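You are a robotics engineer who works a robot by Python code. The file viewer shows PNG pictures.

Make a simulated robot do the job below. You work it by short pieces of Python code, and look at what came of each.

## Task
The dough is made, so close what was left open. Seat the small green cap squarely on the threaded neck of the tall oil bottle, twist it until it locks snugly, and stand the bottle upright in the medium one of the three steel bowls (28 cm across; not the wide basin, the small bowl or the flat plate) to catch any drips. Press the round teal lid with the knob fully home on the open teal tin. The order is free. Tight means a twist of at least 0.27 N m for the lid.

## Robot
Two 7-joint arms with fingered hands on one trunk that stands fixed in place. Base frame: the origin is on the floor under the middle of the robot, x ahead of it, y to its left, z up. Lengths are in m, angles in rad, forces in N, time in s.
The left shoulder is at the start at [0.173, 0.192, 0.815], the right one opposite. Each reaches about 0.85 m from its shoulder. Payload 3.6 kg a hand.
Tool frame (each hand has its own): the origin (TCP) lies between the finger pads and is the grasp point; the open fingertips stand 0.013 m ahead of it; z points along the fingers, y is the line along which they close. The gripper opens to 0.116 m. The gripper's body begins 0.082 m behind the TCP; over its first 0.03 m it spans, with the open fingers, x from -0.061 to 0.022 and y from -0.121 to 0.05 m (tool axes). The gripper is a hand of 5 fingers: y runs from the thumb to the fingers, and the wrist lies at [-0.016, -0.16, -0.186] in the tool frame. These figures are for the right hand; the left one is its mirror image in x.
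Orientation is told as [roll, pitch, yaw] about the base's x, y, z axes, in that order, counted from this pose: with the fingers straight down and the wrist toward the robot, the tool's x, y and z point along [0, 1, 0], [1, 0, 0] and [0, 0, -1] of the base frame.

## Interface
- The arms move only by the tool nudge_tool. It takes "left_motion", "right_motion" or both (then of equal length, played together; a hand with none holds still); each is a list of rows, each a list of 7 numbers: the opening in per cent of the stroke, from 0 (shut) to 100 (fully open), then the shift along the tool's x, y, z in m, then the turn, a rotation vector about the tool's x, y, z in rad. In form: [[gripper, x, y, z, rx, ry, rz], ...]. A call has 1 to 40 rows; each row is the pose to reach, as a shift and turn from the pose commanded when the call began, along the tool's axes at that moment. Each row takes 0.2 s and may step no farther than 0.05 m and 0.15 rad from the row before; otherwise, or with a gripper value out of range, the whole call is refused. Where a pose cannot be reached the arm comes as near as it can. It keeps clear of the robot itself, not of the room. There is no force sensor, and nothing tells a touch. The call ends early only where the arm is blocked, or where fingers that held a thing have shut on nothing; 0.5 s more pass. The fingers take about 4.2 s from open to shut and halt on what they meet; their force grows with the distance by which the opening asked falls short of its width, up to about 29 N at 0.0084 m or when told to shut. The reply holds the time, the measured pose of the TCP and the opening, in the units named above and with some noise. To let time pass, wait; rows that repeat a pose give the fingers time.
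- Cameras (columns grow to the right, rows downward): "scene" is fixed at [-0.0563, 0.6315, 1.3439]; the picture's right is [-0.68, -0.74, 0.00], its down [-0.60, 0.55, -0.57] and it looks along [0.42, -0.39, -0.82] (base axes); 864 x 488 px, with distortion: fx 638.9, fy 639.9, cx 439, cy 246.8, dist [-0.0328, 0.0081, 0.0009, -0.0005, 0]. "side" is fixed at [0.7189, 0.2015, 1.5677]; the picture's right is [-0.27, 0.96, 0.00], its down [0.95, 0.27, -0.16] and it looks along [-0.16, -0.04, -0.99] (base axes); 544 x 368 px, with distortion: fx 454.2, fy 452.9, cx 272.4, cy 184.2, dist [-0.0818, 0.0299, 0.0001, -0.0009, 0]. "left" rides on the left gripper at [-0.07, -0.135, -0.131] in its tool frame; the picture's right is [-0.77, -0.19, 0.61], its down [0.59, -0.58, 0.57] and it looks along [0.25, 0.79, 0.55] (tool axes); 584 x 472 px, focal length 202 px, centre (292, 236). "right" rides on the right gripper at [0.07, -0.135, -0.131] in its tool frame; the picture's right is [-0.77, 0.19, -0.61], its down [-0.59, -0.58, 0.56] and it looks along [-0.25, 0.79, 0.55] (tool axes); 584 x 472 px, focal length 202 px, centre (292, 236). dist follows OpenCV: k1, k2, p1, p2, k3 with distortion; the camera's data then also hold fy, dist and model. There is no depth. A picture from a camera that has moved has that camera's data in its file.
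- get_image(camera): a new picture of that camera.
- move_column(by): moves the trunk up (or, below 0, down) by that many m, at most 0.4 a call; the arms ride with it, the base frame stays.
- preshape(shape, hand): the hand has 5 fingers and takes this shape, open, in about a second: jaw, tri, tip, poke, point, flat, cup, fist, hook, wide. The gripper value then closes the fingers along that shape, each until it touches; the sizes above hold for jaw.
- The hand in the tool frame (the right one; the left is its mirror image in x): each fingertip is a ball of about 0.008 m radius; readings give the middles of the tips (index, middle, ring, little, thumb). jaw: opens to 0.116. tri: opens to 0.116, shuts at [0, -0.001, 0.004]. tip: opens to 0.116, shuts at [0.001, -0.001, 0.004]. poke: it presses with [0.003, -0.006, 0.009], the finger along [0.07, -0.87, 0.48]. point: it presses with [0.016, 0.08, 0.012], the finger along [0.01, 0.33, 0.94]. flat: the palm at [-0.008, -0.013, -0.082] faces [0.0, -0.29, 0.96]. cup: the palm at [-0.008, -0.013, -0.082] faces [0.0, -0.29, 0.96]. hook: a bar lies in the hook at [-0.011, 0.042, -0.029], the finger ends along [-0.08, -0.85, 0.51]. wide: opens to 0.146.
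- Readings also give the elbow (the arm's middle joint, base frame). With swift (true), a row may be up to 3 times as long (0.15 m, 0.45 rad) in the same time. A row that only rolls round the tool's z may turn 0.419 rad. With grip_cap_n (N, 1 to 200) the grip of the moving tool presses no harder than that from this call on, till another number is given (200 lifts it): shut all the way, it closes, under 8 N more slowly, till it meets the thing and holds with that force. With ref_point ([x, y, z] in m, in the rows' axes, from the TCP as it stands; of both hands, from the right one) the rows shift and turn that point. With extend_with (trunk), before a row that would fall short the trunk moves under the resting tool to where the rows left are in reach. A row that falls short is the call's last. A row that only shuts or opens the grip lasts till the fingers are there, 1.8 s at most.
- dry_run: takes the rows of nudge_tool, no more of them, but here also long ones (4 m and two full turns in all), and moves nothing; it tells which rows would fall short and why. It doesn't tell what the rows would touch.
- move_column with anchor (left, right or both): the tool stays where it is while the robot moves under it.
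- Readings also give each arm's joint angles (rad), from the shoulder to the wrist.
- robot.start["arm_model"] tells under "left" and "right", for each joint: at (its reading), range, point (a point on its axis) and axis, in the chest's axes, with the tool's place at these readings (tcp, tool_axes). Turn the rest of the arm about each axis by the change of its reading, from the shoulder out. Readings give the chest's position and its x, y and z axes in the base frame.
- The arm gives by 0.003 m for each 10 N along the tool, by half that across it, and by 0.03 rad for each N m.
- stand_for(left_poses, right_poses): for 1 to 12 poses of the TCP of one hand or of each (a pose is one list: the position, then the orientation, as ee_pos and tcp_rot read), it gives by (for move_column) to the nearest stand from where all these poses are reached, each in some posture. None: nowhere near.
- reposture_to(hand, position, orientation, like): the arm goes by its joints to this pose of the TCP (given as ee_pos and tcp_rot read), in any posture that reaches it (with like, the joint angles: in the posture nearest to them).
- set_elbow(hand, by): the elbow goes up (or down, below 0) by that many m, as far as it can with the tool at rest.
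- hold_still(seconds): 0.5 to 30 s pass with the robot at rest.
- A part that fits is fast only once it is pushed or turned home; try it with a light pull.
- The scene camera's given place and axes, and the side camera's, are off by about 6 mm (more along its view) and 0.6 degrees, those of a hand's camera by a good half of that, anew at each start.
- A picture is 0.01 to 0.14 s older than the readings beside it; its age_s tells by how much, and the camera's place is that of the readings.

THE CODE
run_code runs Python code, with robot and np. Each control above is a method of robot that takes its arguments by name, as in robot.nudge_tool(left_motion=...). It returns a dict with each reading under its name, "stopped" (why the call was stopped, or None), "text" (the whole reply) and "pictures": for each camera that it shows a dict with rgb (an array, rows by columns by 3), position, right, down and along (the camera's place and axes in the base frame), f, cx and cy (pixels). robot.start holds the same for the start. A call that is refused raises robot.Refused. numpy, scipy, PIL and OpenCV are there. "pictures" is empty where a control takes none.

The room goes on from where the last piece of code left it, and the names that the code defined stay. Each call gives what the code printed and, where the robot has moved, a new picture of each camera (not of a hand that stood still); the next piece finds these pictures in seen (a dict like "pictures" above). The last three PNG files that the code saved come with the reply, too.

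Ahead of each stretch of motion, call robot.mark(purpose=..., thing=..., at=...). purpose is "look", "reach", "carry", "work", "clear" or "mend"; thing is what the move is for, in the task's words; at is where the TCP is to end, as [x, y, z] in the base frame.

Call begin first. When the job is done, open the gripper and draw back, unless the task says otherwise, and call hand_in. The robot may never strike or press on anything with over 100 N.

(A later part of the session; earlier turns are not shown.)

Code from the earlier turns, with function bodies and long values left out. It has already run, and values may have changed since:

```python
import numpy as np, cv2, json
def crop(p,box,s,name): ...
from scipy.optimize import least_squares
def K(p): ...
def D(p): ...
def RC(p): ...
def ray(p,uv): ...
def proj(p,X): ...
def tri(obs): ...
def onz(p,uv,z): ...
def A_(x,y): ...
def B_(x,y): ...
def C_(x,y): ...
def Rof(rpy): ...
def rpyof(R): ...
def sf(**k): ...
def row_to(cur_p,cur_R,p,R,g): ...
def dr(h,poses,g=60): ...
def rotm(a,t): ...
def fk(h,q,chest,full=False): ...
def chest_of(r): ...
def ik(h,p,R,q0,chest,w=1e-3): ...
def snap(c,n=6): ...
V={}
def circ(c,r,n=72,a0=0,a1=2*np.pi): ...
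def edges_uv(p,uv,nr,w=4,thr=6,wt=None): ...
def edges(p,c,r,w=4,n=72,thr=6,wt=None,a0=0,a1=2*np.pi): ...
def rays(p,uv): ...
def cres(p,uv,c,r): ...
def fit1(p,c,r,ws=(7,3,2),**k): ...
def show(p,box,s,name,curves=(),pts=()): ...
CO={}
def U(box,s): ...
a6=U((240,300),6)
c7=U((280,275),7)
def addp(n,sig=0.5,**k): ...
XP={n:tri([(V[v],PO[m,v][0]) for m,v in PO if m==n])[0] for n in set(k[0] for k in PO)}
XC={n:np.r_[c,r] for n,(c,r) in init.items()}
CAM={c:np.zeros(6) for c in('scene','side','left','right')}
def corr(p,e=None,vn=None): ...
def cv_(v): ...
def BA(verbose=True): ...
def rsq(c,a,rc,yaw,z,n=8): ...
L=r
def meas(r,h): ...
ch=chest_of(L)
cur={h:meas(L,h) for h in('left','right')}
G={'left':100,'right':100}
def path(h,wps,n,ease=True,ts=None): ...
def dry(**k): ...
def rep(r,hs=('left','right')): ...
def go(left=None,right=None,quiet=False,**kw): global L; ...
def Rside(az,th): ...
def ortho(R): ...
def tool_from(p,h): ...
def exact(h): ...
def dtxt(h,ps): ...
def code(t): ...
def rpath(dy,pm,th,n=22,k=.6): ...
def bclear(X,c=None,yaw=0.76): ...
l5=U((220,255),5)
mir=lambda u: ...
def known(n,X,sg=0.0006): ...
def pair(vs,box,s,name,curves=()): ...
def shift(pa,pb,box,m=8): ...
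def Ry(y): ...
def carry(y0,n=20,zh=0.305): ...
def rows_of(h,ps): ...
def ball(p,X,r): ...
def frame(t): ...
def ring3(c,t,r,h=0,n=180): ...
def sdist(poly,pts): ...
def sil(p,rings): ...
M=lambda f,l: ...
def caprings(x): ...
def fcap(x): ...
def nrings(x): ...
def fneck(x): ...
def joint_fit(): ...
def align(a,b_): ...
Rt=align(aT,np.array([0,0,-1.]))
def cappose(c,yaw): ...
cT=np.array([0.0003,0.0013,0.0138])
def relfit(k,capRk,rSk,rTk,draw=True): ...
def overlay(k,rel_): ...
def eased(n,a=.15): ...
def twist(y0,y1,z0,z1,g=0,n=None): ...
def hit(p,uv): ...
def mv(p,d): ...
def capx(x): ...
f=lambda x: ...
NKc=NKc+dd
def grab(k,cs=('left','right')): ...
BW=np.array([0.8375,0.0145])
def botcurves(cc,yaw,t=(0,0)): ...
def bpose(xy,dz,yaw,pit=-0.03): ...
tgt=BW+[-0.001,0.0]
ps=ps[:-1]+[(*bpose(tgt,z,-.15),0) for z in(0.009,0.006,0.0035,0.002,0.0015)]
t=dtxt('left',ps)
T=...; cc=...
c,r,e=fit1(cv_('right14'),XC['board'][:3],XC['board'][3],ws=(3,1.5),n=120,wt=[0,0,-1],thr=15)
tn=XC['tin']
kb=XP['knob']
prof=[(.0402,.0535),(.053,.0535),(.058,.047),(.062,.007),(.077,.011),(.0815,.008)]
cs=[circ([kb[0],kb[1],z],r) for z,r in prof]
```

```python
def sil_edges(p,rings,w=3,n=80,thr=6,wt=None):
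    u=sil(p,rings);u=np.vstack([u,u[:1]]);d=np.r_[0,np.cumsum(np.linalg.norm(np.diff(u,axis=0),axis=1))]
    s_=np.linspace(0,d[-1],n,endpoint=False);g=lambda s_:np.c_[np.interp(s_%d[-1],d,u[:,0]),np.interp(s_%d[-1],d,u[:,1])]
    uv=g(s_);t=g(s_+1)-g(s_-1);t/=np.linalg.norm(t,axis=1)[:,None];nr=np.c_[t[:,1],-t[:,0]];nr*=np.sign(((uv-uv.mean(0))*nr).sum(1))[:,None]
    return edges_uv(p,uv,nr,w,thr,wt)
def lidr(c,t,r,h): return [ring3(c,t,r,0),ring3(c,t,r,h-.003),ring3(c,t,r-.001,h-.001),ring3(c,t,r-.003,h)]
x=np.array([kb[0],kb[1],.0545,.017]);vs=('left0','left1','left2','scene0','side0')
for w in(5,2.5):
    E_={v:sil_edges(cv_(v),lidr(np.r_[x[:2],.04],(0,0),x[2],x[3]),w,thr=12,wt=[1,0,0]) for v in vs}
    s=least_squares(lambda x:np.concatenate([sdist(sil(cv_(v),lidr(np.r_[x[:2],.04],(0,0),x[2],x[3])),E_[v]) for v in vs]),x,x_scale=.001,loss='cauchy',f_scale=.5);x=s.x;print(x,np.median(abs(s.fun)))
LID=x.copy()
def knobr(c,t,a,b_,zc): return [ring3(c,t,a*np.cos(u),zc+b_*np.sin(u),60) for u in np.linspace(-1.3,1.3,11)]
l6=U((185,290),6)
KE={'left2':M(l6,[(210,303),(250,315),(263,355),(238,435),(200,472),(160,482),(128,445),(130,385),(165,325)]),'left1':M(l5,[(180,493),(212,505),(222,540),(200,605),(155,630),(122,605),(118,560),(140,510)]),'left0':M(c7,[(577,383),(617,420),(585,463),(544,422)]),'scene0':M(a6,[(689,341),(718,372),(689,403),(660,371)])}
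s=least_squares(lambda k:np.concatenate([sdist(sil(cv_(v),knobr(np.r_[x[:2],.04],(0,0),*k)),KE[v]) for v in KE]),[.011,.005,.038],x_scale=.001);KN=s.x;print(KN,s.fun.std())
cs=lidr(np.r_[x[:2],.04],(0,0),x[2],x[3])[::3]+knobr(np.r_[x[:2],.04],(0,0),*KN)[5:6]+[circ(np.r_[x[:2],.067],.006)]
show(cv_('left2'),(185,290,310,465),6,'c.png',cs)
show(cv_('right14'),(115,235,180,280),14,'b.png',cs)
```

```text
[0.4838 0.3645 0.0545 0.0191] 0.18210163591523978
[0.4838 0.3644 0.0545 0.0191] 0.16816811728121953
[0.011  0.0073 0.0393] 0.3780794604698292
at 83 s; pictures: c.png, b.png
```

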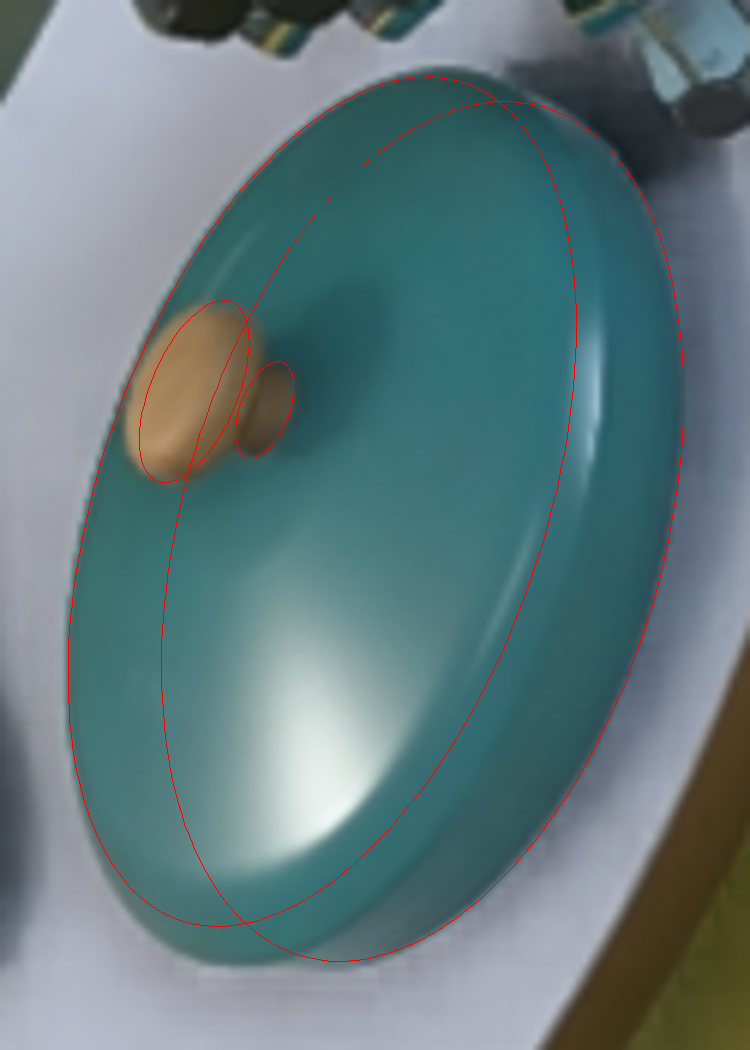

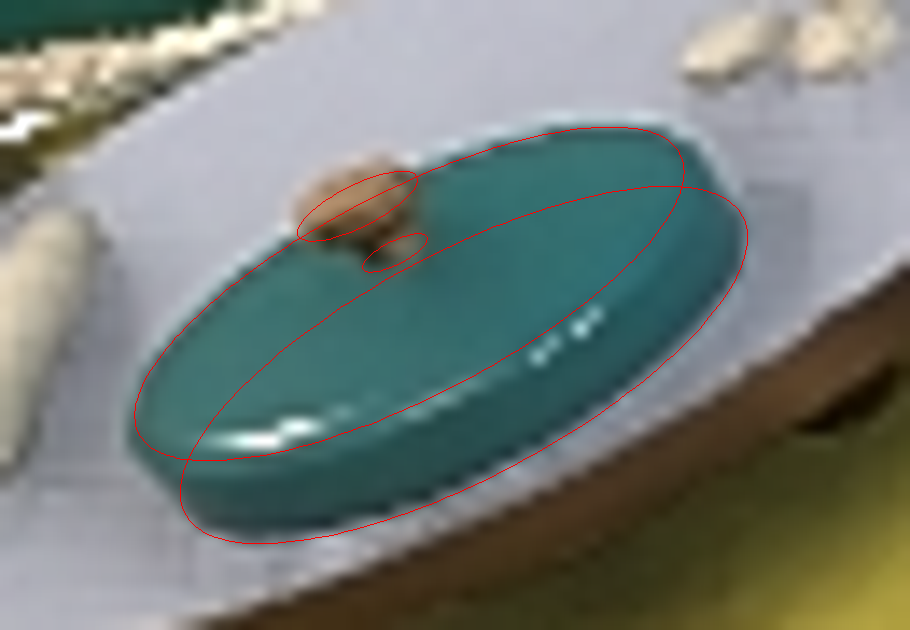

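```python
p0,Rl0=cur['left'];yk=-0.05;Rk=Ry(yk);kg=np.r_[LID[:2]+[0,0.0005],0.0817]-0.001*Rk[:,1]
G['left']=52
pa=path('left',[(p0+[-0.002,0.003,0.04],Rl0,52),([0.74,0.13,0.305],Rof([0,-.11,-.12]),50),(kg+[0.012,-0.012,0.075],Rk,42),(kg+[0,0,0.022],Rk,38)],23)
G['left']=0
ps=[(p0,Rl0,52)]+pa
print(np.array([p for p,R,g in ps]).T)
yt=-1.35;tp=np.r_[tn[:2],0.19]
rest=[(kg,Rk,38),(kg+[0,0,.05],Rk,0),([.45,.3,.2],Ry(-.35),0),([.40,.21,.22],Ry(-.75),0),([.35,.12,.22],Ry(-1.1),0),(tp+[0,0,.01],Ry(yt),0),(tp-[0,0,.04],Ry(yt),0)]
t=dtxt('left',ps+rest);print(t)
if 'every row' in t:
    robot.mark(purpose='clear',thing='tall oil bottle',at=[float(x) for x in p0+[0,0,.04]])
    go(left=ps[:1],quiet=True)
    robot.mark(purpose='reach',thing='round teal lid with the knob',at=[float(x) for x in kg])
    go(left=pa);grab('16',('left','right','scene','side'))
    cs=lidr(np.r_[LID[:2],.04],(0,0),LID[2],LID[3])[::3]+knobr(np.r_[LID[:2],.04],(0,0),*KN)[5:6]
    show(cv_('left16'),(240,205,370,345),7,'a.png',cs)
    show(cv_('right16'),(85,175,195,285),8,'b.png',cs)
```

```text
[[0.8331 0.8331 0.8328 0.832  0.8299 0.8198 0.7982 0.7704 0.7437 0.72
  0.6941 0.6667 0.6386 0.6107 0.5837 0.5584 0.5357 0.5162 0.5016 0.4929
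  0.4878 0.4848 0.4833 0.4828]
 [0.0149 0.0149 0.0152 0.0164 0.0195 0.0329 0.0604 0.0948 0.1259 0.1508
  0.1762 0.2019 0.2272 0.2519 0.2753 0.297  0.3165 0.3334 0.3465 0.3549
  0.3599 0.3629 0.3645 0.365 ]
 [0.2748 0.2786 0.2908 0.3086 0.3147 0.314  0.312  0.3091 0.3056 0.301
  0.294  0.2848 0.2733 0.2599 0.2447 0.2278 0.2093 0.1895 0.1695 0.1518
  0.1325 0.1165 0.1068 0.1037]]
every row is in reach
["left joints allow a turn about the tool's z of: [0.349, -0.349]"]
["left joints allow a turn about the tool's z of: [0.0, -1.92]"]
t 89.5 stopped None
  left [0.4832 0.3649 0.1029] [-0.004, -0.001, -0.055] err mm [ 0.4 -0.1 -0.8] mrad [-4.  -0.8 -5. ] gap 0.0448
    tips [[-0.0083, 0.0288, 0.0045], [0.0086, 0.0296, 0.0052], [0.025, -0.0264, -0.052], [0.0367, -0.0292, -0.0597], [-0.0001, -0.0315, 0.0047]]
    q [0.681, 0.916, -1.349, 0.974, -1.405, -0.616, 2.925] elbow [0.2601, 0.4019, 0.5703]
 cam left err mm [ 0.42 -0.9  -1.96] mrad [-4.1  0.7 -3.1]
 cam right err mm [-1.03  2.19 -0.11] mrad [ 1.3 -0.  -3.4]
at 90 s; pictures: scene, left, side, a.png, b.png
```

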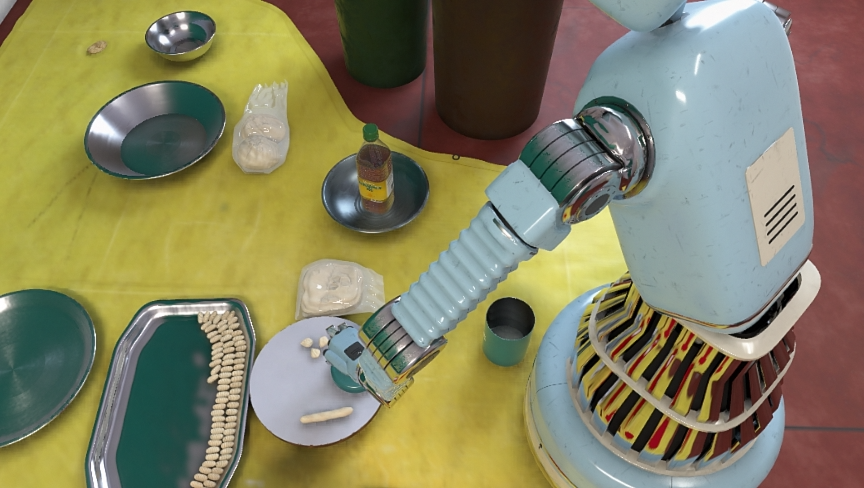

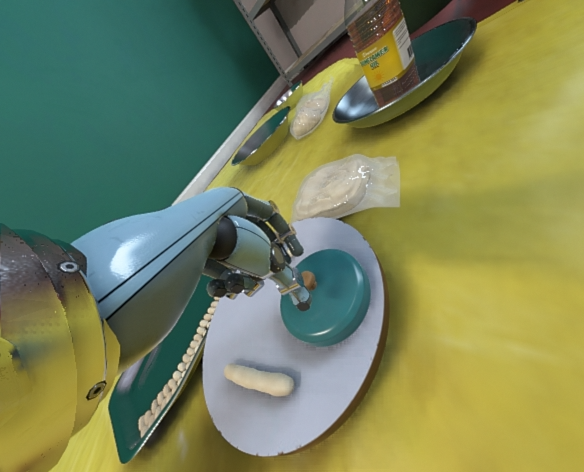

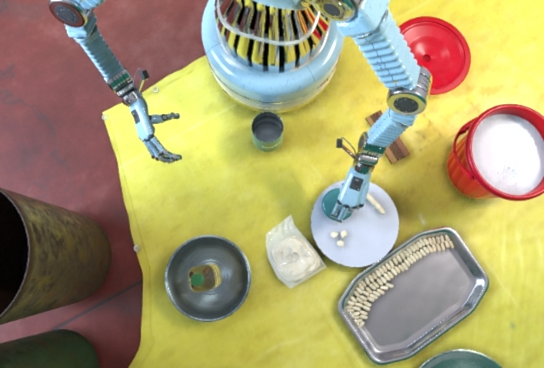

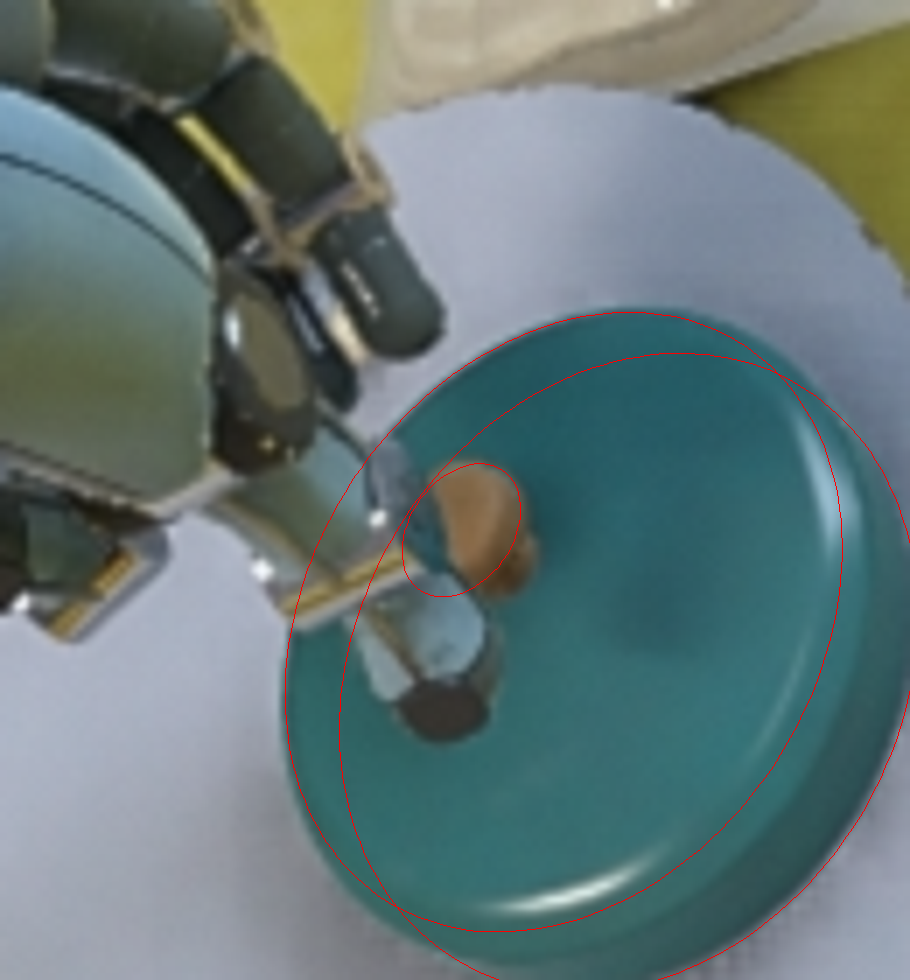

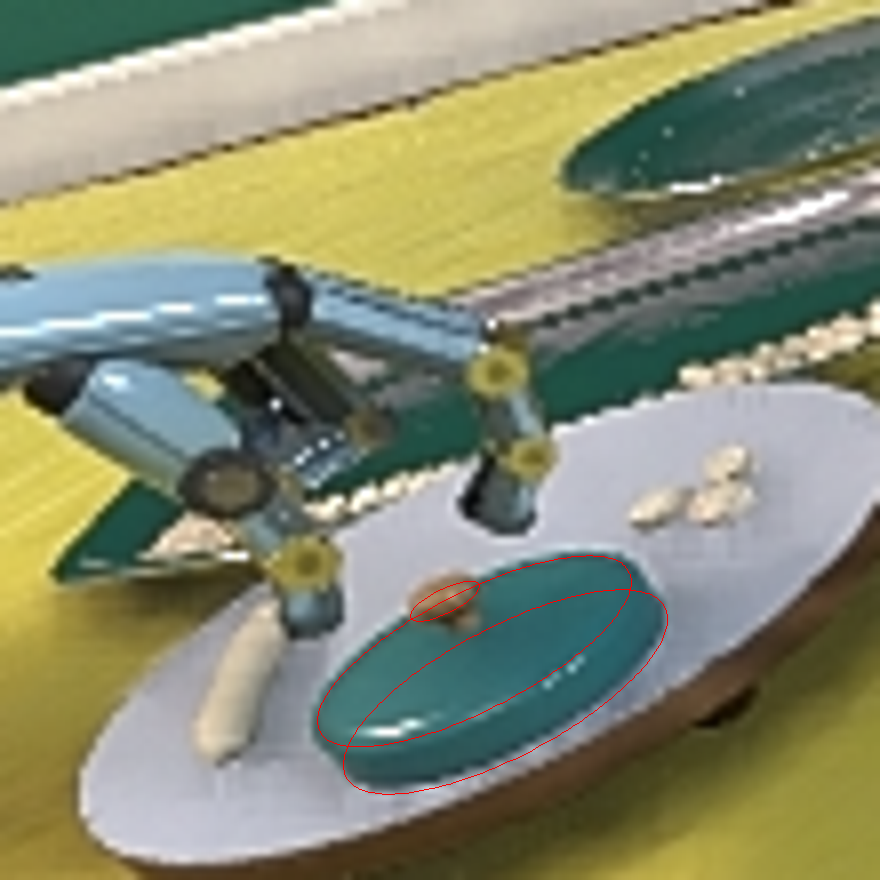

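```python
kg=kg+[-0.0003,0,0.0002]
ps=path('left',[(kg,Rk,30)],5)+[(kg,Rk,0),(kg,Rk,0),(kg,Rk,0)]
t=dtxt('left',ps+rest[1:]);print(t)
if 'every row' in t:
    go(left=ps,grip_cap_n=18);grab('17',('left','right','scene','side'))
    show(cv_('left17'),(235,205,370,345),7,'a.png',cs)
    show(cv_('right17'),(85,175,195,285),8,'b.png',cs)
```

```text
left hand would fall short: row 5 (row 5: joint 7 at its end (1 is at the shoulder); short by 0.003 m and 0.0 rad; another posture of the arm reaches the last pose; with extend_with the robot looks for a place from which the rows are in reach)
at 90 s; pictures: scene, side
```

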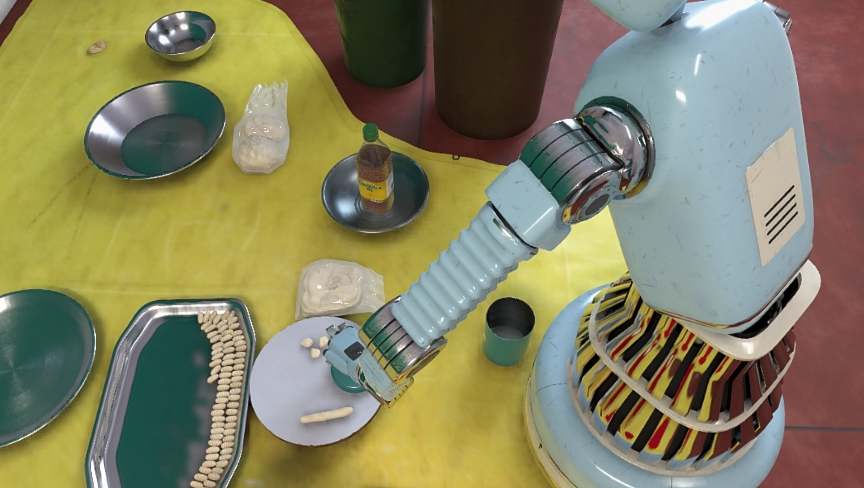

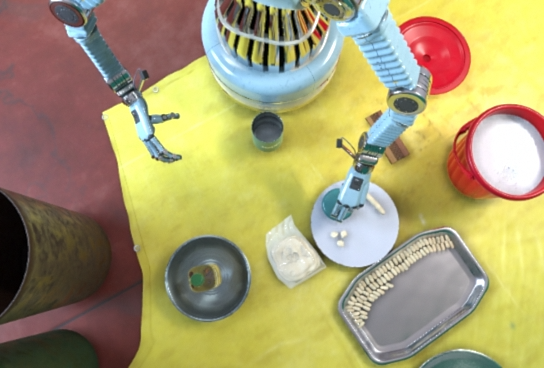

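```python
q=np.array(L['left_joint angles'])
def chain(yk2,yt):
    Rk2=Ry(yk2);a=path('left',[(kg,Rk2,30)],5)+[(kg,Rk2,0)]*2
    sv=cur['left'],G['left'];cur['left']=(kg,Rk2);G['left']=0
    b_=path('left',[(kg+[-.003,-.005,.05],Rk2,0),([.43,.26,.205],Ry(yk2*.6+yt*.3),0),([tn[0]+.018,tn[1]+.03,.215],Ry(yt+.12),0),([tn[0],tn[1],.193],Ry(yt),0)],20)
    cur['left'],G['left']=sv;return a,b_
for yk2 in(0.1,0.2,0.3,0.4):
    print(yk2,ik('left',kg,Ry(yk2),q,ch)[0])
    for yt in(-1.0,-1.35):
        a,b_=chain(yk2,yt);print('  ',yt,dtxt('left',a+b_+[(np.r_[tn[:2],z],Ry(yt),0) for z in(.18,.17,.16,.15,.14)])[:170])
```

```text
0.1 [ 0.6632  0.8134 -1.2875  0.8875 -1.2547 -0.6294  2.8434]
   -1.0 every row is in reach
   -1.35 every row is in reach
0.2 [ 0.6523  0.8031 -1.2546  0.9303 -1.0968 -0.6613  2.7319]
   -1.0 every row is in reach
   -1.35 every row is in reach
0.3 [ 0.6507  0.7901 -1.2372  0.9638 -0.9512 -0.7086  2.6471]
   -1.0 every row is in reach
   -1.35 every row is in reach
0.4 [ 0.6529  0.7736 -1.2208  0.9885 -0.8244 -0.7622  2.584 ]
   -1.0 every row is in reach
   -1.35 every row is in reach
at 90 s; pictures: scene, side
```

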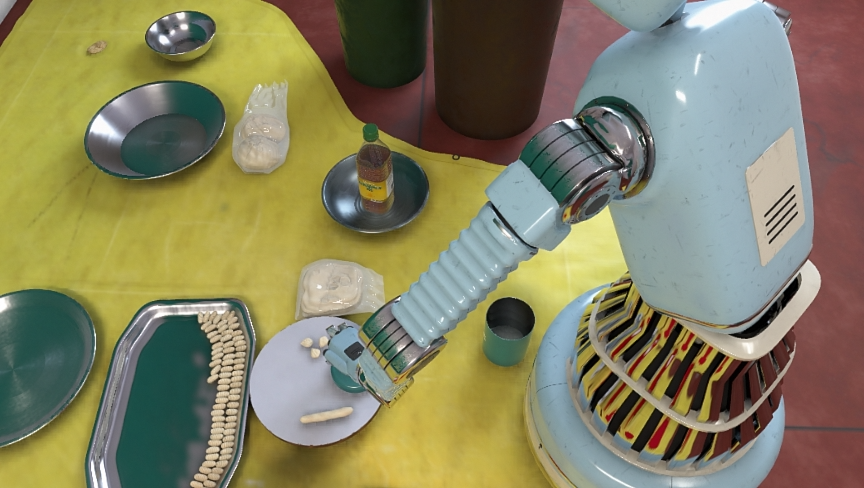

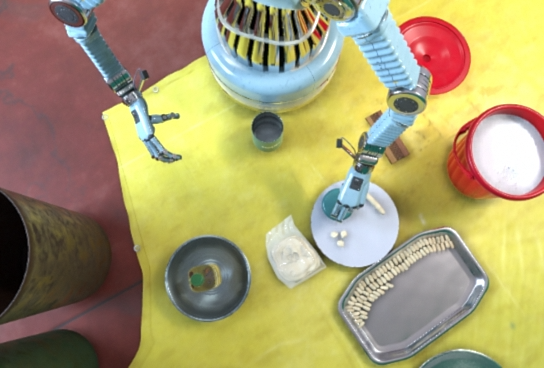

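```python
yk=0.18;Rk=Ry(yk)
ps=path('left',[(kg,Rk,30)],5)+[(kg,Rk,0),(kg,Rk,0),(kg,Rk,0)]
go(left=ps,grip_cap_n=18);grab('17',('left','right','scene','side'))
show(cv_('left17'),(225,195,370,345),6,'a.png',cs)
show(cv_('right17'),(85,175,195,285),8,'b.png',cs)
```

```text
["left joints allow a turn about the tool's z of: [0.175, -1.571]"]
t 93.0 stopped None
  left [0.483  0.3655 0.0815] [-0.001, 0.01, 0.176] err mm [ 0.5  0.5 -0.4] mrad [-2.8  9.7 -4. ] gap 0.0115
    tips [[-0.0097, 0.0141, 0.0033], [0.0089, 0.0124, 0.0039], [0.0266, -0.0283, -0.0637], [0.0378, -0.028, -0.0712], [0.0001, -0.016, 0.0038]]
    q [0.665, 0.805, -1.276, 0.908, -1.131, -0.641, 2.772] elbow [0.2527, 0.3745, 0.5452]
 cam left err mm [ 0.24  0.09 -1.68] mrad [-4.9  9.4 -4.3]
 cam right err mm [-1.11  2.25 -0.15] mrad [ 1.8 -0.1 -3.5]
at 93 s; pictures: scene, left, side, a.png, b.png
```

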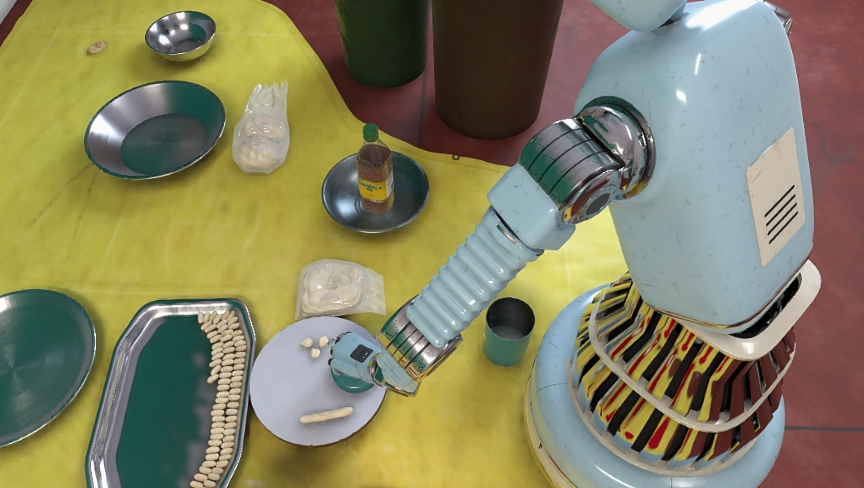

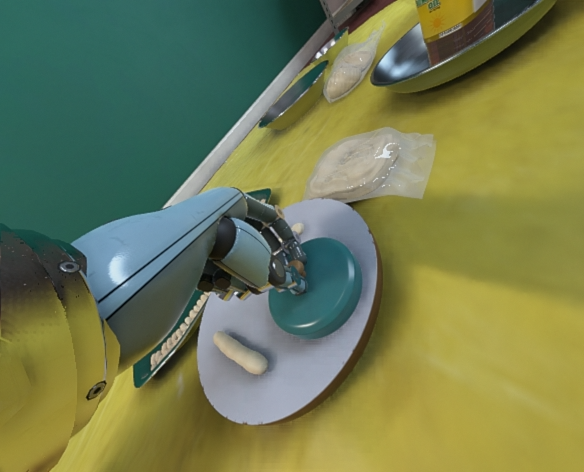

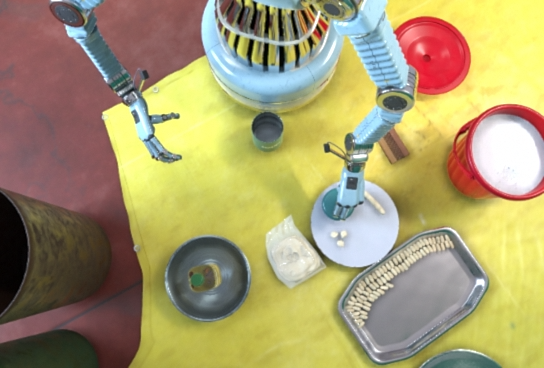

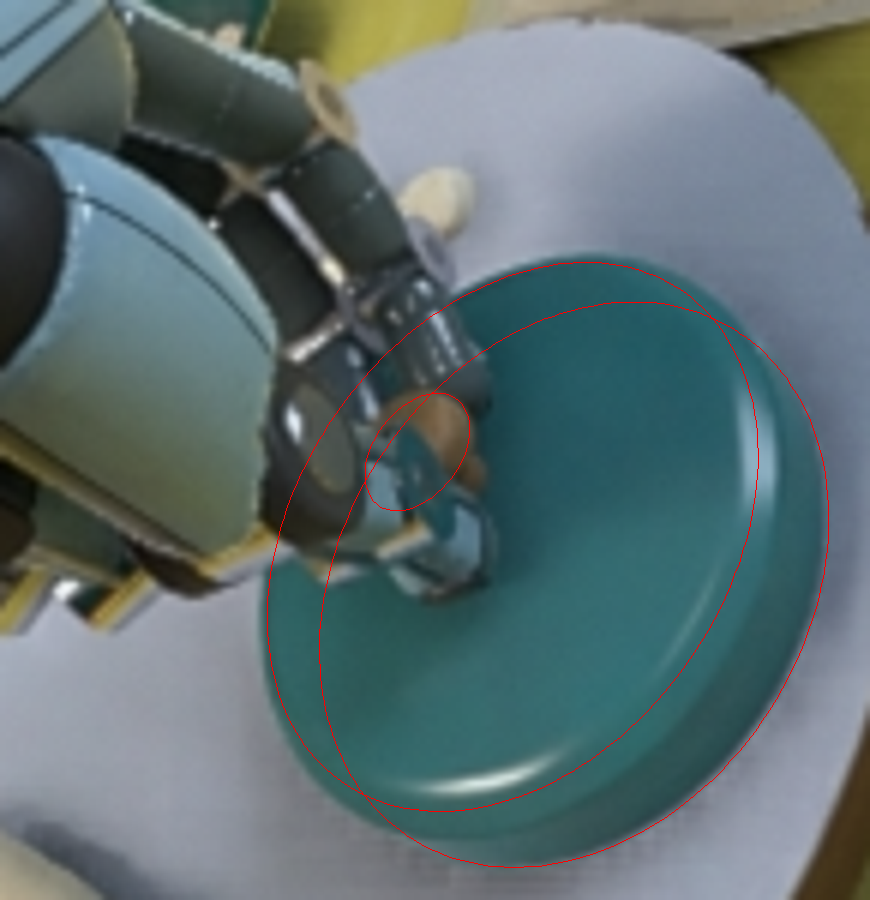

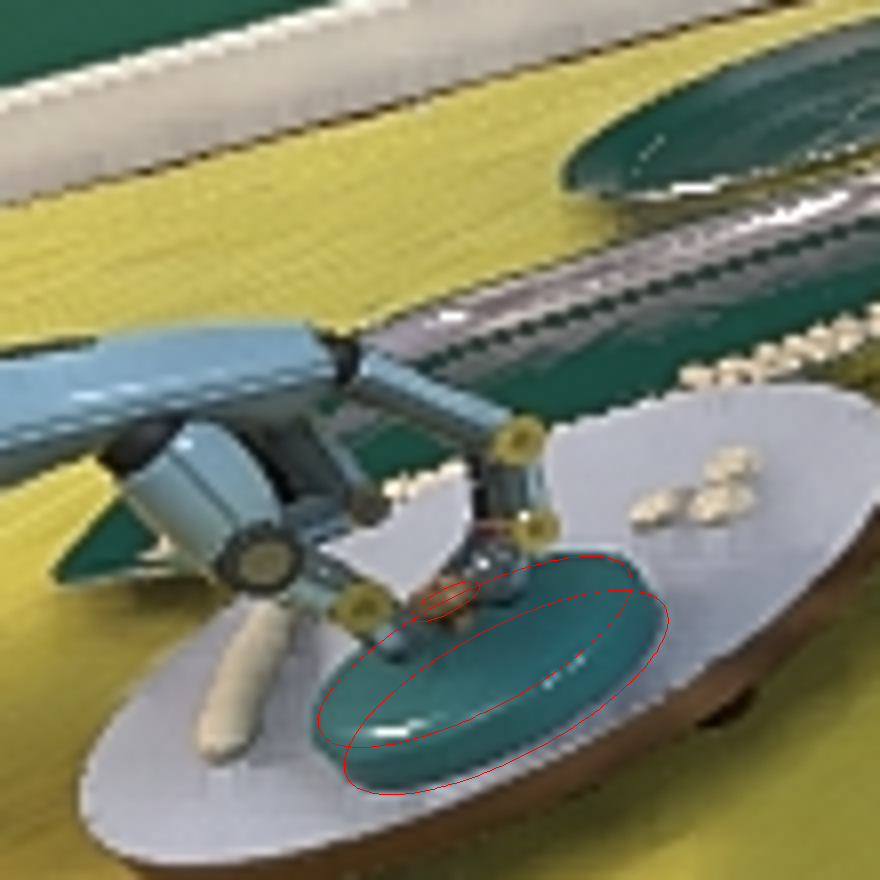

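```python
yt=-1.3
ps=path('left',[(kg+[-.003,-.005,.05],Rk,0),([.43,.26,.205],Ry(yk*.6+yt*.3),0),([tn[0]+.018,tn[1]+.03,.215],Ry(yt+.12),0),([tn[0],tn[1],.198],Ry(yt),0)],20)
t=dtxt('left',ps+[(np.r_[tn[:2],z],Ry(yt),0) for z in(.18,.16,.14)]);print(t)
if 'every row' in t:
    robot.mark(purpose='carry',thing='round teal lid with the knob',at=[float(tn[0]),float(tn[1]),0.165])
    go(left=ps);grab('18',('left','right','scene','side'))
    T=tool_from(V['left18'],'left');lc=T[0]+T[1]@[0,0.0008,0.0405]
    cs=lidr(lc,(0,0),LID[2],LID[3])[::3]+[circ(tn[:3],tn[3]),circ([tn[0],tn[1],.002],tn[3]+.001)]
    show(cv_('left18'),(245,215,425,415),5,'a.png',cs)
    show(cv_('right18'),(0,235,200,425),5,'b.png',cs)
```

```text
every row is in reach
["left joints allow a turn about the tool's z of: [0.0, -0.524]"]
t 97.5 stopped None
  left [0.3128 0.0655 0.1987] [-0.003, -0.004, -1.307] err mm [ 0.4 -2.1  0.7] mrad [-4.7  1.8 -7. ] gap 0.0099
    tips [[-0.0093, 0.0134, 0.0041], [0.0099, 0.0101, 0.0055], [0.0264, -0.0246, -0.0656], [0.0381, -0.0271, -0.0714], [0.0003, -0.016, 0.0031]]
    q [0.826, 1.025, -1.599, 1.787, -1.29, -0.244, 1.765] elbow [0.2946, 0.4181, 0.5985]
 cam left err mm [ 0.68 -0.92 -0.46] mrad [-2.7  0.6 -5. ]
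 cam right err mm [-1.03  2.13 -0.17] mrad [ 1.5 -0.1 -3.4]
at 97 s; pictures: scene, left, side, a.png, b.png
```

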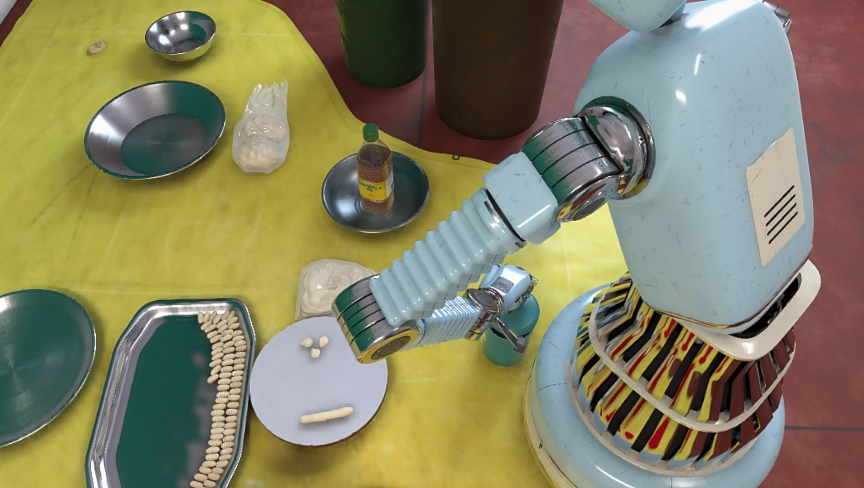

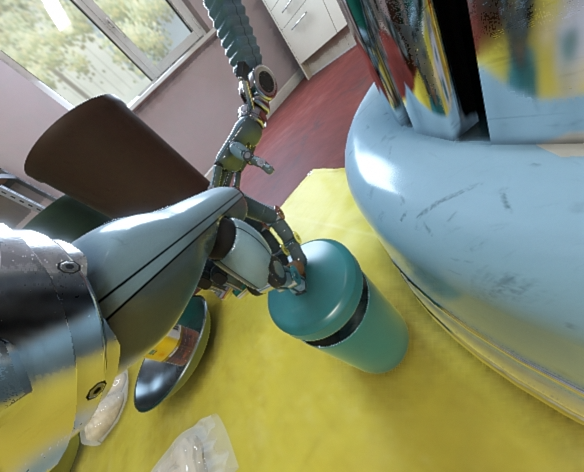

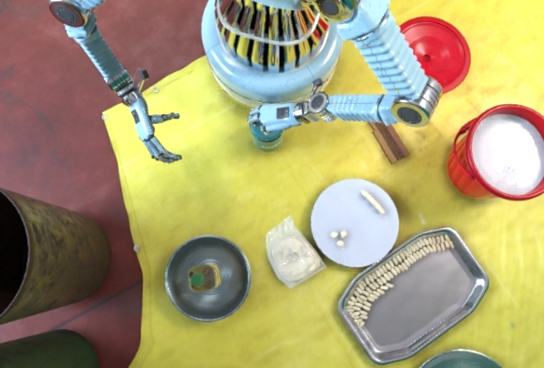

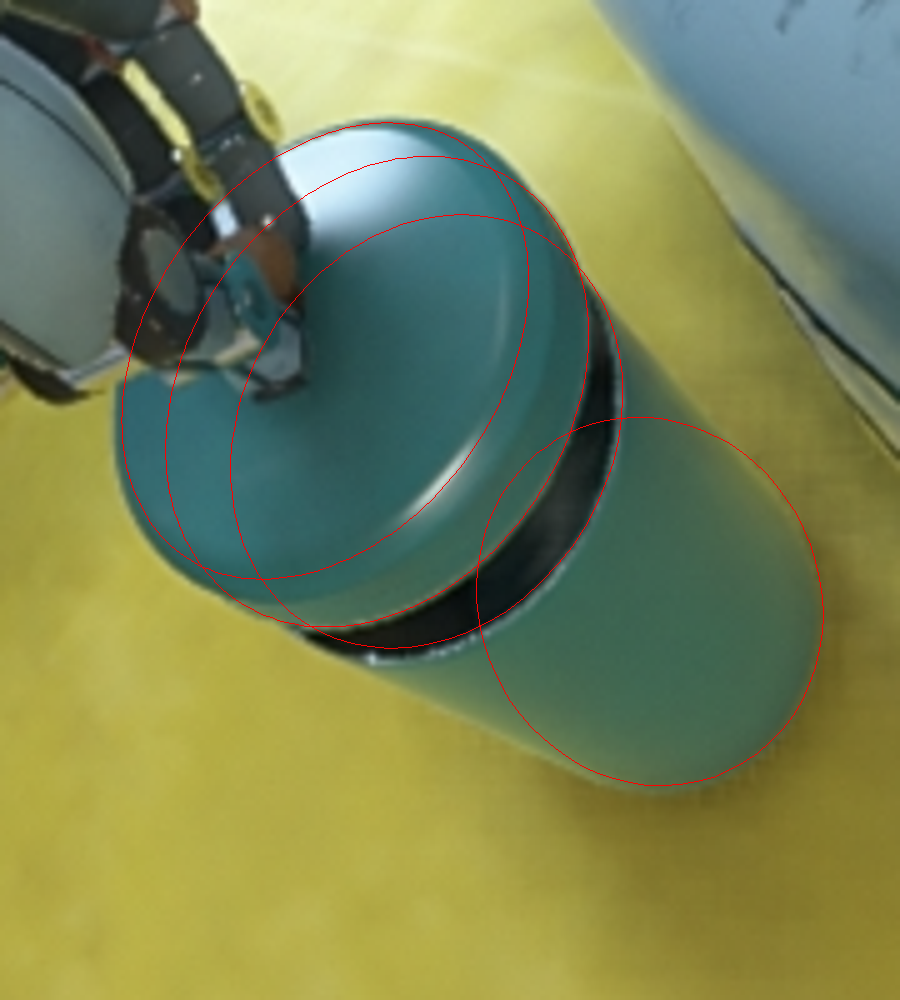

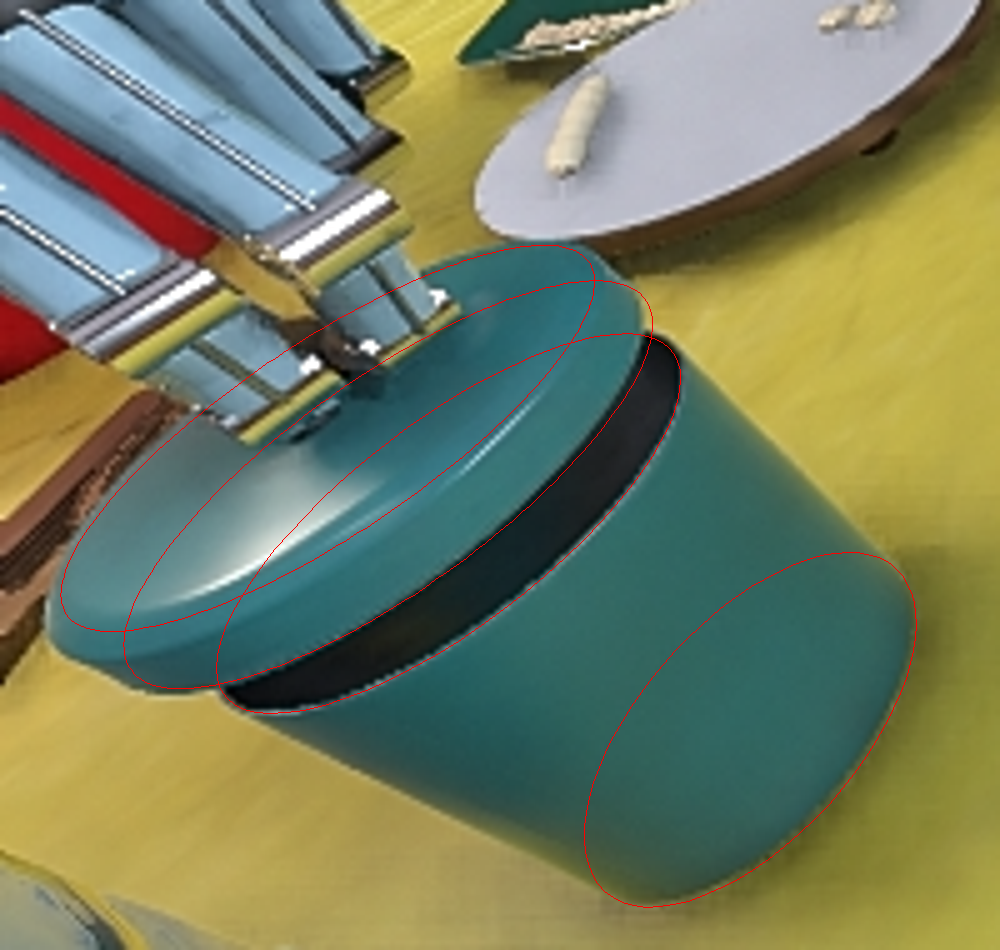

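```python
def arc_edges(p,c,t,r,a0,a1,wt,w=3,n=30,thr=10):
    a=np.linspace(a0,a1,n);g=lambda a:proj(p,c+np.c_[r*np.cos(a),r*np.sin(a),0*a]@frame(t).T)
    uv=g(a);tt=g(a+.01)-uv;tt/=np.linalg.norm(tt,axis=1)[:,None];nr=np.c_[tt[:,1],-tt[:,0]];nr*=np.sign(((uv-proj(p,c)[0])*nr).sum(1))[:,None]
    return edges_uv(p,uv,nr,w,thr,wt)
def azi(p): return np.arctan2(p['position'][1]-tn[1],p['position'][0]-tn[0])
def mv3(p,d): q=dict(p);q['position']=p['position']+d;return q
def lidfit(k,x0):
    pr_=cv_('right14')|{'rgb':V['right'+k]['rgb'],'rgbf':V['right'+k]['rgbf']};pl0=cv_('left'+k);x=np.r_[x0,0,0,0,0,0,LID[2],LID[3],0,0]
    tinr=[circ(tn[:3],tn[3]+.0011),circ([tn[0],tn[1],.002],tn[3]+.0011)]
    for it in range(2):
        O=[]
        for p in(mv(pr_,x[10:12]),mv3(pl0,x[5:8])):
            a=azi(p);L_=lidr(x[:3],x[3:5],x[8],x[9])
            e=sil_edges(p,L_,3,100,8);e=e[sdist(sil(p,tinr),e)>2]
            e2=sil_edges(p,tinr,3,80,8);e2=e2[sdist(sil(p,L_),e2)>6]
            O.append((e,arc_edges(p,x[:3],x[3:5],x[8],a-1,a+1,[0,-1,0]),arc_edges(p,tn[:3],(0,0),tn[3],a-1.1,a+1.1,[0,1,0]),e2))
        def f(x):
            r=[]
            for p,(e,eb,et,e2) in zip((mv(pr_,x[10:12]),mv3(pl0,x[5:8])),O):
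                L_=lidr(x[:3],x[3:5],x[8],x[9]);r+=[sdist(sil(p,L_),e),sdist(proj(p,L_[0]),eb),sdist(proj(p,circ(tn[:3],tn[3],180)),et),sdist(sil(p,tinr),e2)*.7]
            return np.concatenate(r+[x[5:8]*300,x[10:]*300])
        s=least_squares(f,x,x_scale=[.001]*3+[.02]*2+[.001]*7,loss='cauchy',f_scale=.4);x=s.x
    print('lid-tin mm',np.round((x[:3]-tn[:3])*1e3,2),'tilt',x[3:5],'rest',x[5:],'med',np.median(abs(s.fun)))
    cs=lidr(x[:3],x[3:5],x[8],x[9])[::3]+[circ(tn[:3],tn[3]),tinr[1]]
    show(mv3(pl0,x[5:8]),(245,215,425,395),5,'a.png',cs,np.vstack(O[1]));show(mv(pr_,x[10:12]),(0,255,200,425),5,'b.png',cs,np.vstack(O[0]))
    return x
xl=lidfit('18',lc)
```

```text
lid-tin mm [-0.69 -2.31 21.85] tilt [ 0.0073 -0.0178] rest [-0.0018 -0.0009  0.0009  0.0548  0.0192  0.0002  0.    ] med 0.19976179275561673
at 97 s; pictures: a.png, b.png
```

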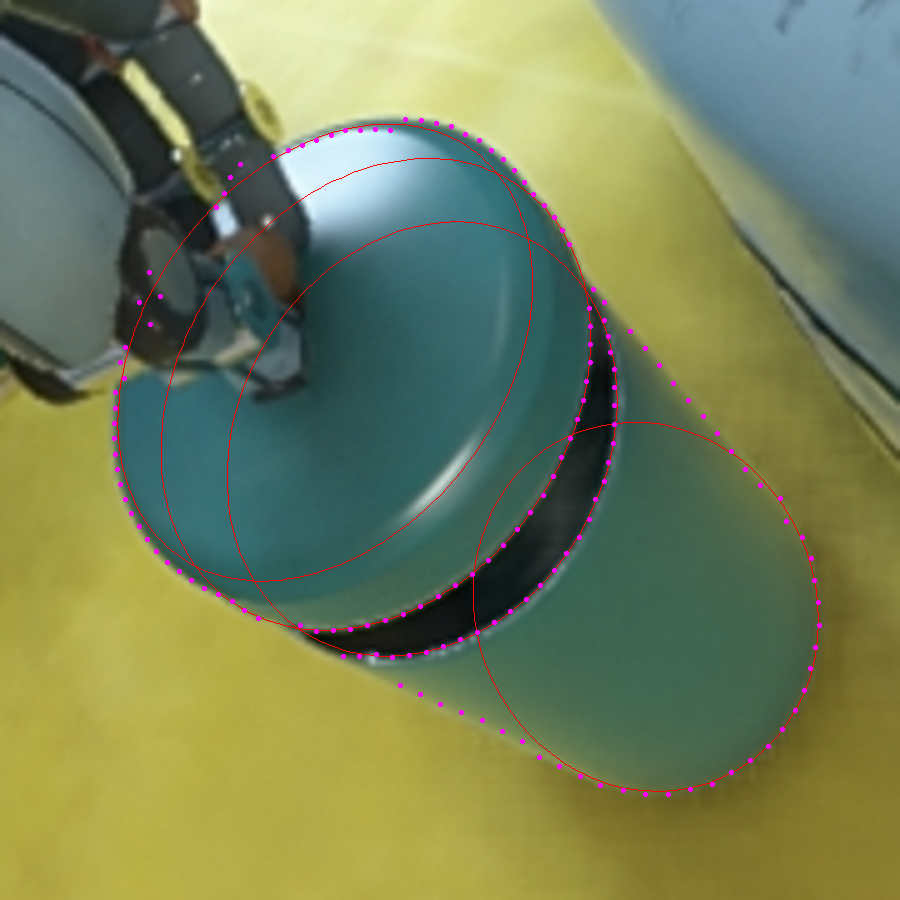

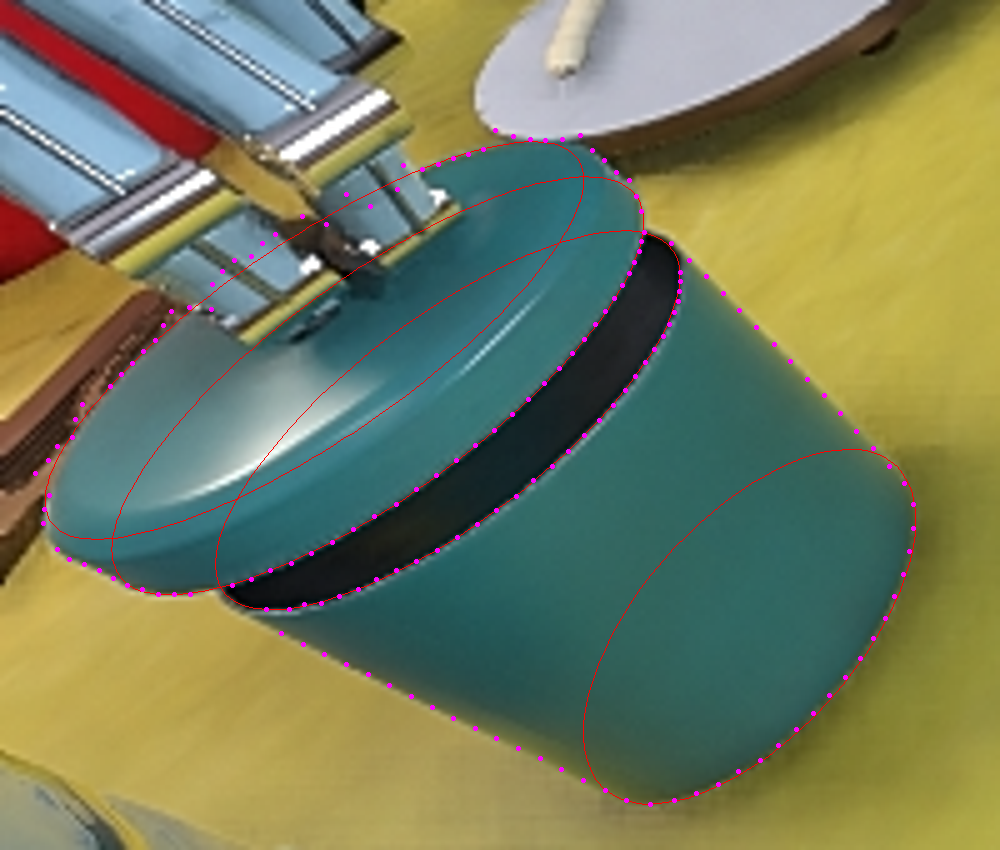

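```python
p0,Rl0=cur['left'];lT=np.array([0,0.0008,0.0405]);c_=p0+Rl0@lT
TC=c_-(xl[:3]-tn[:3]);Rl=frame(xl[3:5]).T@Rl0
def lpose(z): return TC+[0,0,z]-Rl@lT,Rl
go(left=path('left',[(*lpose(0.004),0)],5));grab('19')
xl=lidfit('19',tn[:3]+[0,0,.004])
```

```text
["left joints allow a turn about the tool's z of: [0.873, -0.524]"]
t 98.9 stopped None
  left [0.3139 0.07   0.1796] [-0.017, -0.003, -1.302] err mm [ 0.1 -0.2 -0.5] mrad [-0.2 -2.2 -2. ] gap 0.0099
    tips [[-0.0093, 0.0134, 0.0041], [0.0099, 0.0101, 0.0055], [0.0264, -0.0246, -0.0656], [0.0381, -0.0271, -0.0714], [0.0003, -0.016, 0.0031]]
    q [0.789, 0.986, -1.55, 1.695, -1.531, -0.199, 2.005] elbow [0.2804, 0.4123, 0.5885]
 cam left err mm [ 0.27 -0.49 -0.93] mrad [ 2.8 -0.3  0.5]
 cam right err mm [-1.02  2.26 -0.14] mrad [ 1.8 -0.1 -3.4]
lid-tin mm [0.19 0.66 6.62] tilt [ 0.0335 -0.0054] rest [-0.0017 -0.0004  0.0013  0.0549  0.0157 -0.     -0.0002] med 0.2186581564315957
Traceback (most recent call last):
  File "code52", line 6, in <module>
    xl=lidfit('19',tn[:3]+[0,0,.004])
  File "code51", line 26, in lidfit
    show(mv3(pl0,x[5:8]),(245,215,425,395),5,'a.png',cs,np.vstack(O[1]));show(mv(pr_,x[10:12]),(0,255,200,425),5,'b.png',cs,np.vstack(O[0]))
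                                                        ~~~~~~~~~^^^^^^
ValueError: all the input array dimensions except for the concatenation axis must match exactly, but along dimension 1, the array at index 0 has size 2 and the array at index 1 has size 0
at 99 s; pictures: scene, left, side
```

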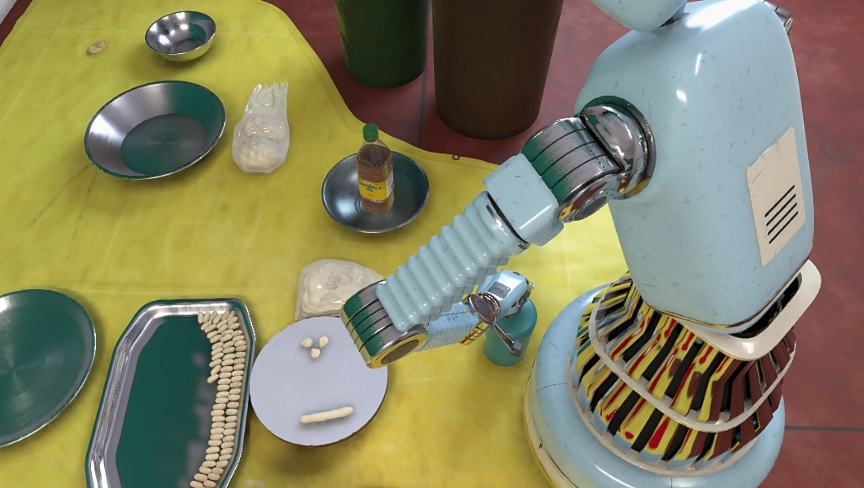

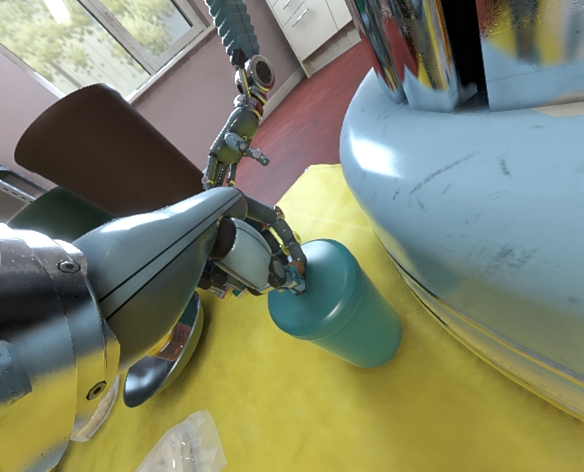

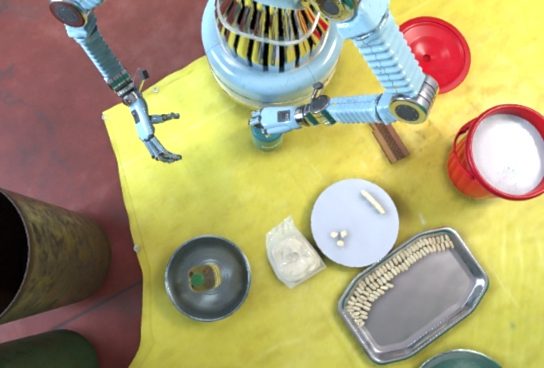

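```python
x18=np.r_[tn[:3]+[-.00069,-.00231,.02185],0.0073,-0.0178,-.0018,-.0009,.0009,.0548,.0192]
T18=tool_from(V['left18'],'left');lT18=T18[1].T@(x18[:3]-T18[0]-x18[5:8]);aL=T18[1].T@frame(x18[3:5])[:,2]
tinr=[circ(tn[:3],tn[3]+.0011),circ([tn[0],tn[1],.002],tn[3]+.0011)]
def lidfit2(k,free=False):
    pr_=cv_('right14')|{'rgb':V['right'+k]['rgb'],'rgbf':V['right'+k]['rgbf']};pl0=cv_('left'+k);T=tool_from(V['left'+k],'left');ax=T[1]@aL
    def parts(x):
        c=T[0]+x[:3]+T[1]@lT18+x[3:6];t=np.array([-ax[1],ax[0]])+x[6:8]
        return c,t,lidr(c,t,.0548,.0192),(pr_,mv3(pl0,x[:3])),[r+x[8:11] for r in tinr]
    x=np.r_[x18[5:8],np.zeros(8)]
    for it in range(2):
        c,t,L_,ps_,tr=parts(x);O=[]
        for p in ps_:
            e=sil_edges(p,L_,4-it*1.5,100,8);e=e[sdist(sil(p,tr),e)>1.5];e2=sil_edges(p,tr,4-it*1.5,80,8);e2=e2[sdist(sil(p,L_),e2)>6];O.append((e,e2))
        def f(x):
            c,t,L_,ps_,tr=parts(x);r=[x[3:6]*(300 if free else 2e4),x[6:8]*(10 if free else 1e3),x[8:11]*(200 if free else 2e4)]
            for p,(e,e2) in zip(ps_,O): r+=[sdist(sil(p,L_),e),sdist(sil(p,tr),e2)]
            return np.concatenate(r)
        s=least_squares(f,x,x_scale=[.001]*6+[.02]*2+[.001]*3,loss='soft_l1',f_scale=.3);x=s.x
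    c,t,L_,ps_,tr=parts(x)
    print('lid-tin mm',np.round((c-tn[:3]-x[8:])*1e3,2),'tilt',t,'hand d',np.round(x[:3]*1e3,1),'slip',np.round(x[3:6]*1e3,1),'tin d',np.round(x[8:]*1e3,1),'hand-cmd',np.round((T[0]+x[:3]-cur['left'][0])*1e3,1))
    show(ps_[1],(245,215,425,395),5,'a.png',L_[::3]+tr[1:],np.vstack(O[1]));show(ps_[0],(0,255,200,425),5,'b.png',L_[::3]+tr[1:],np.vstack(O[0]))
    return c-tn[:3]-x[8:],t
rel,tl=lidfit2('19')
```

```text
lid-tin mm [-0.47  1.53  5.42] tilt [ 0.0057 -0.0008] hand d [-1.9 -0.   2.8] slip [ 0.  0. -0.] tin d [-0.  0.  0.] hand-cmd [-1.6 -0.5  1.9]
at 99 s; pictures: a.png, b.png
```

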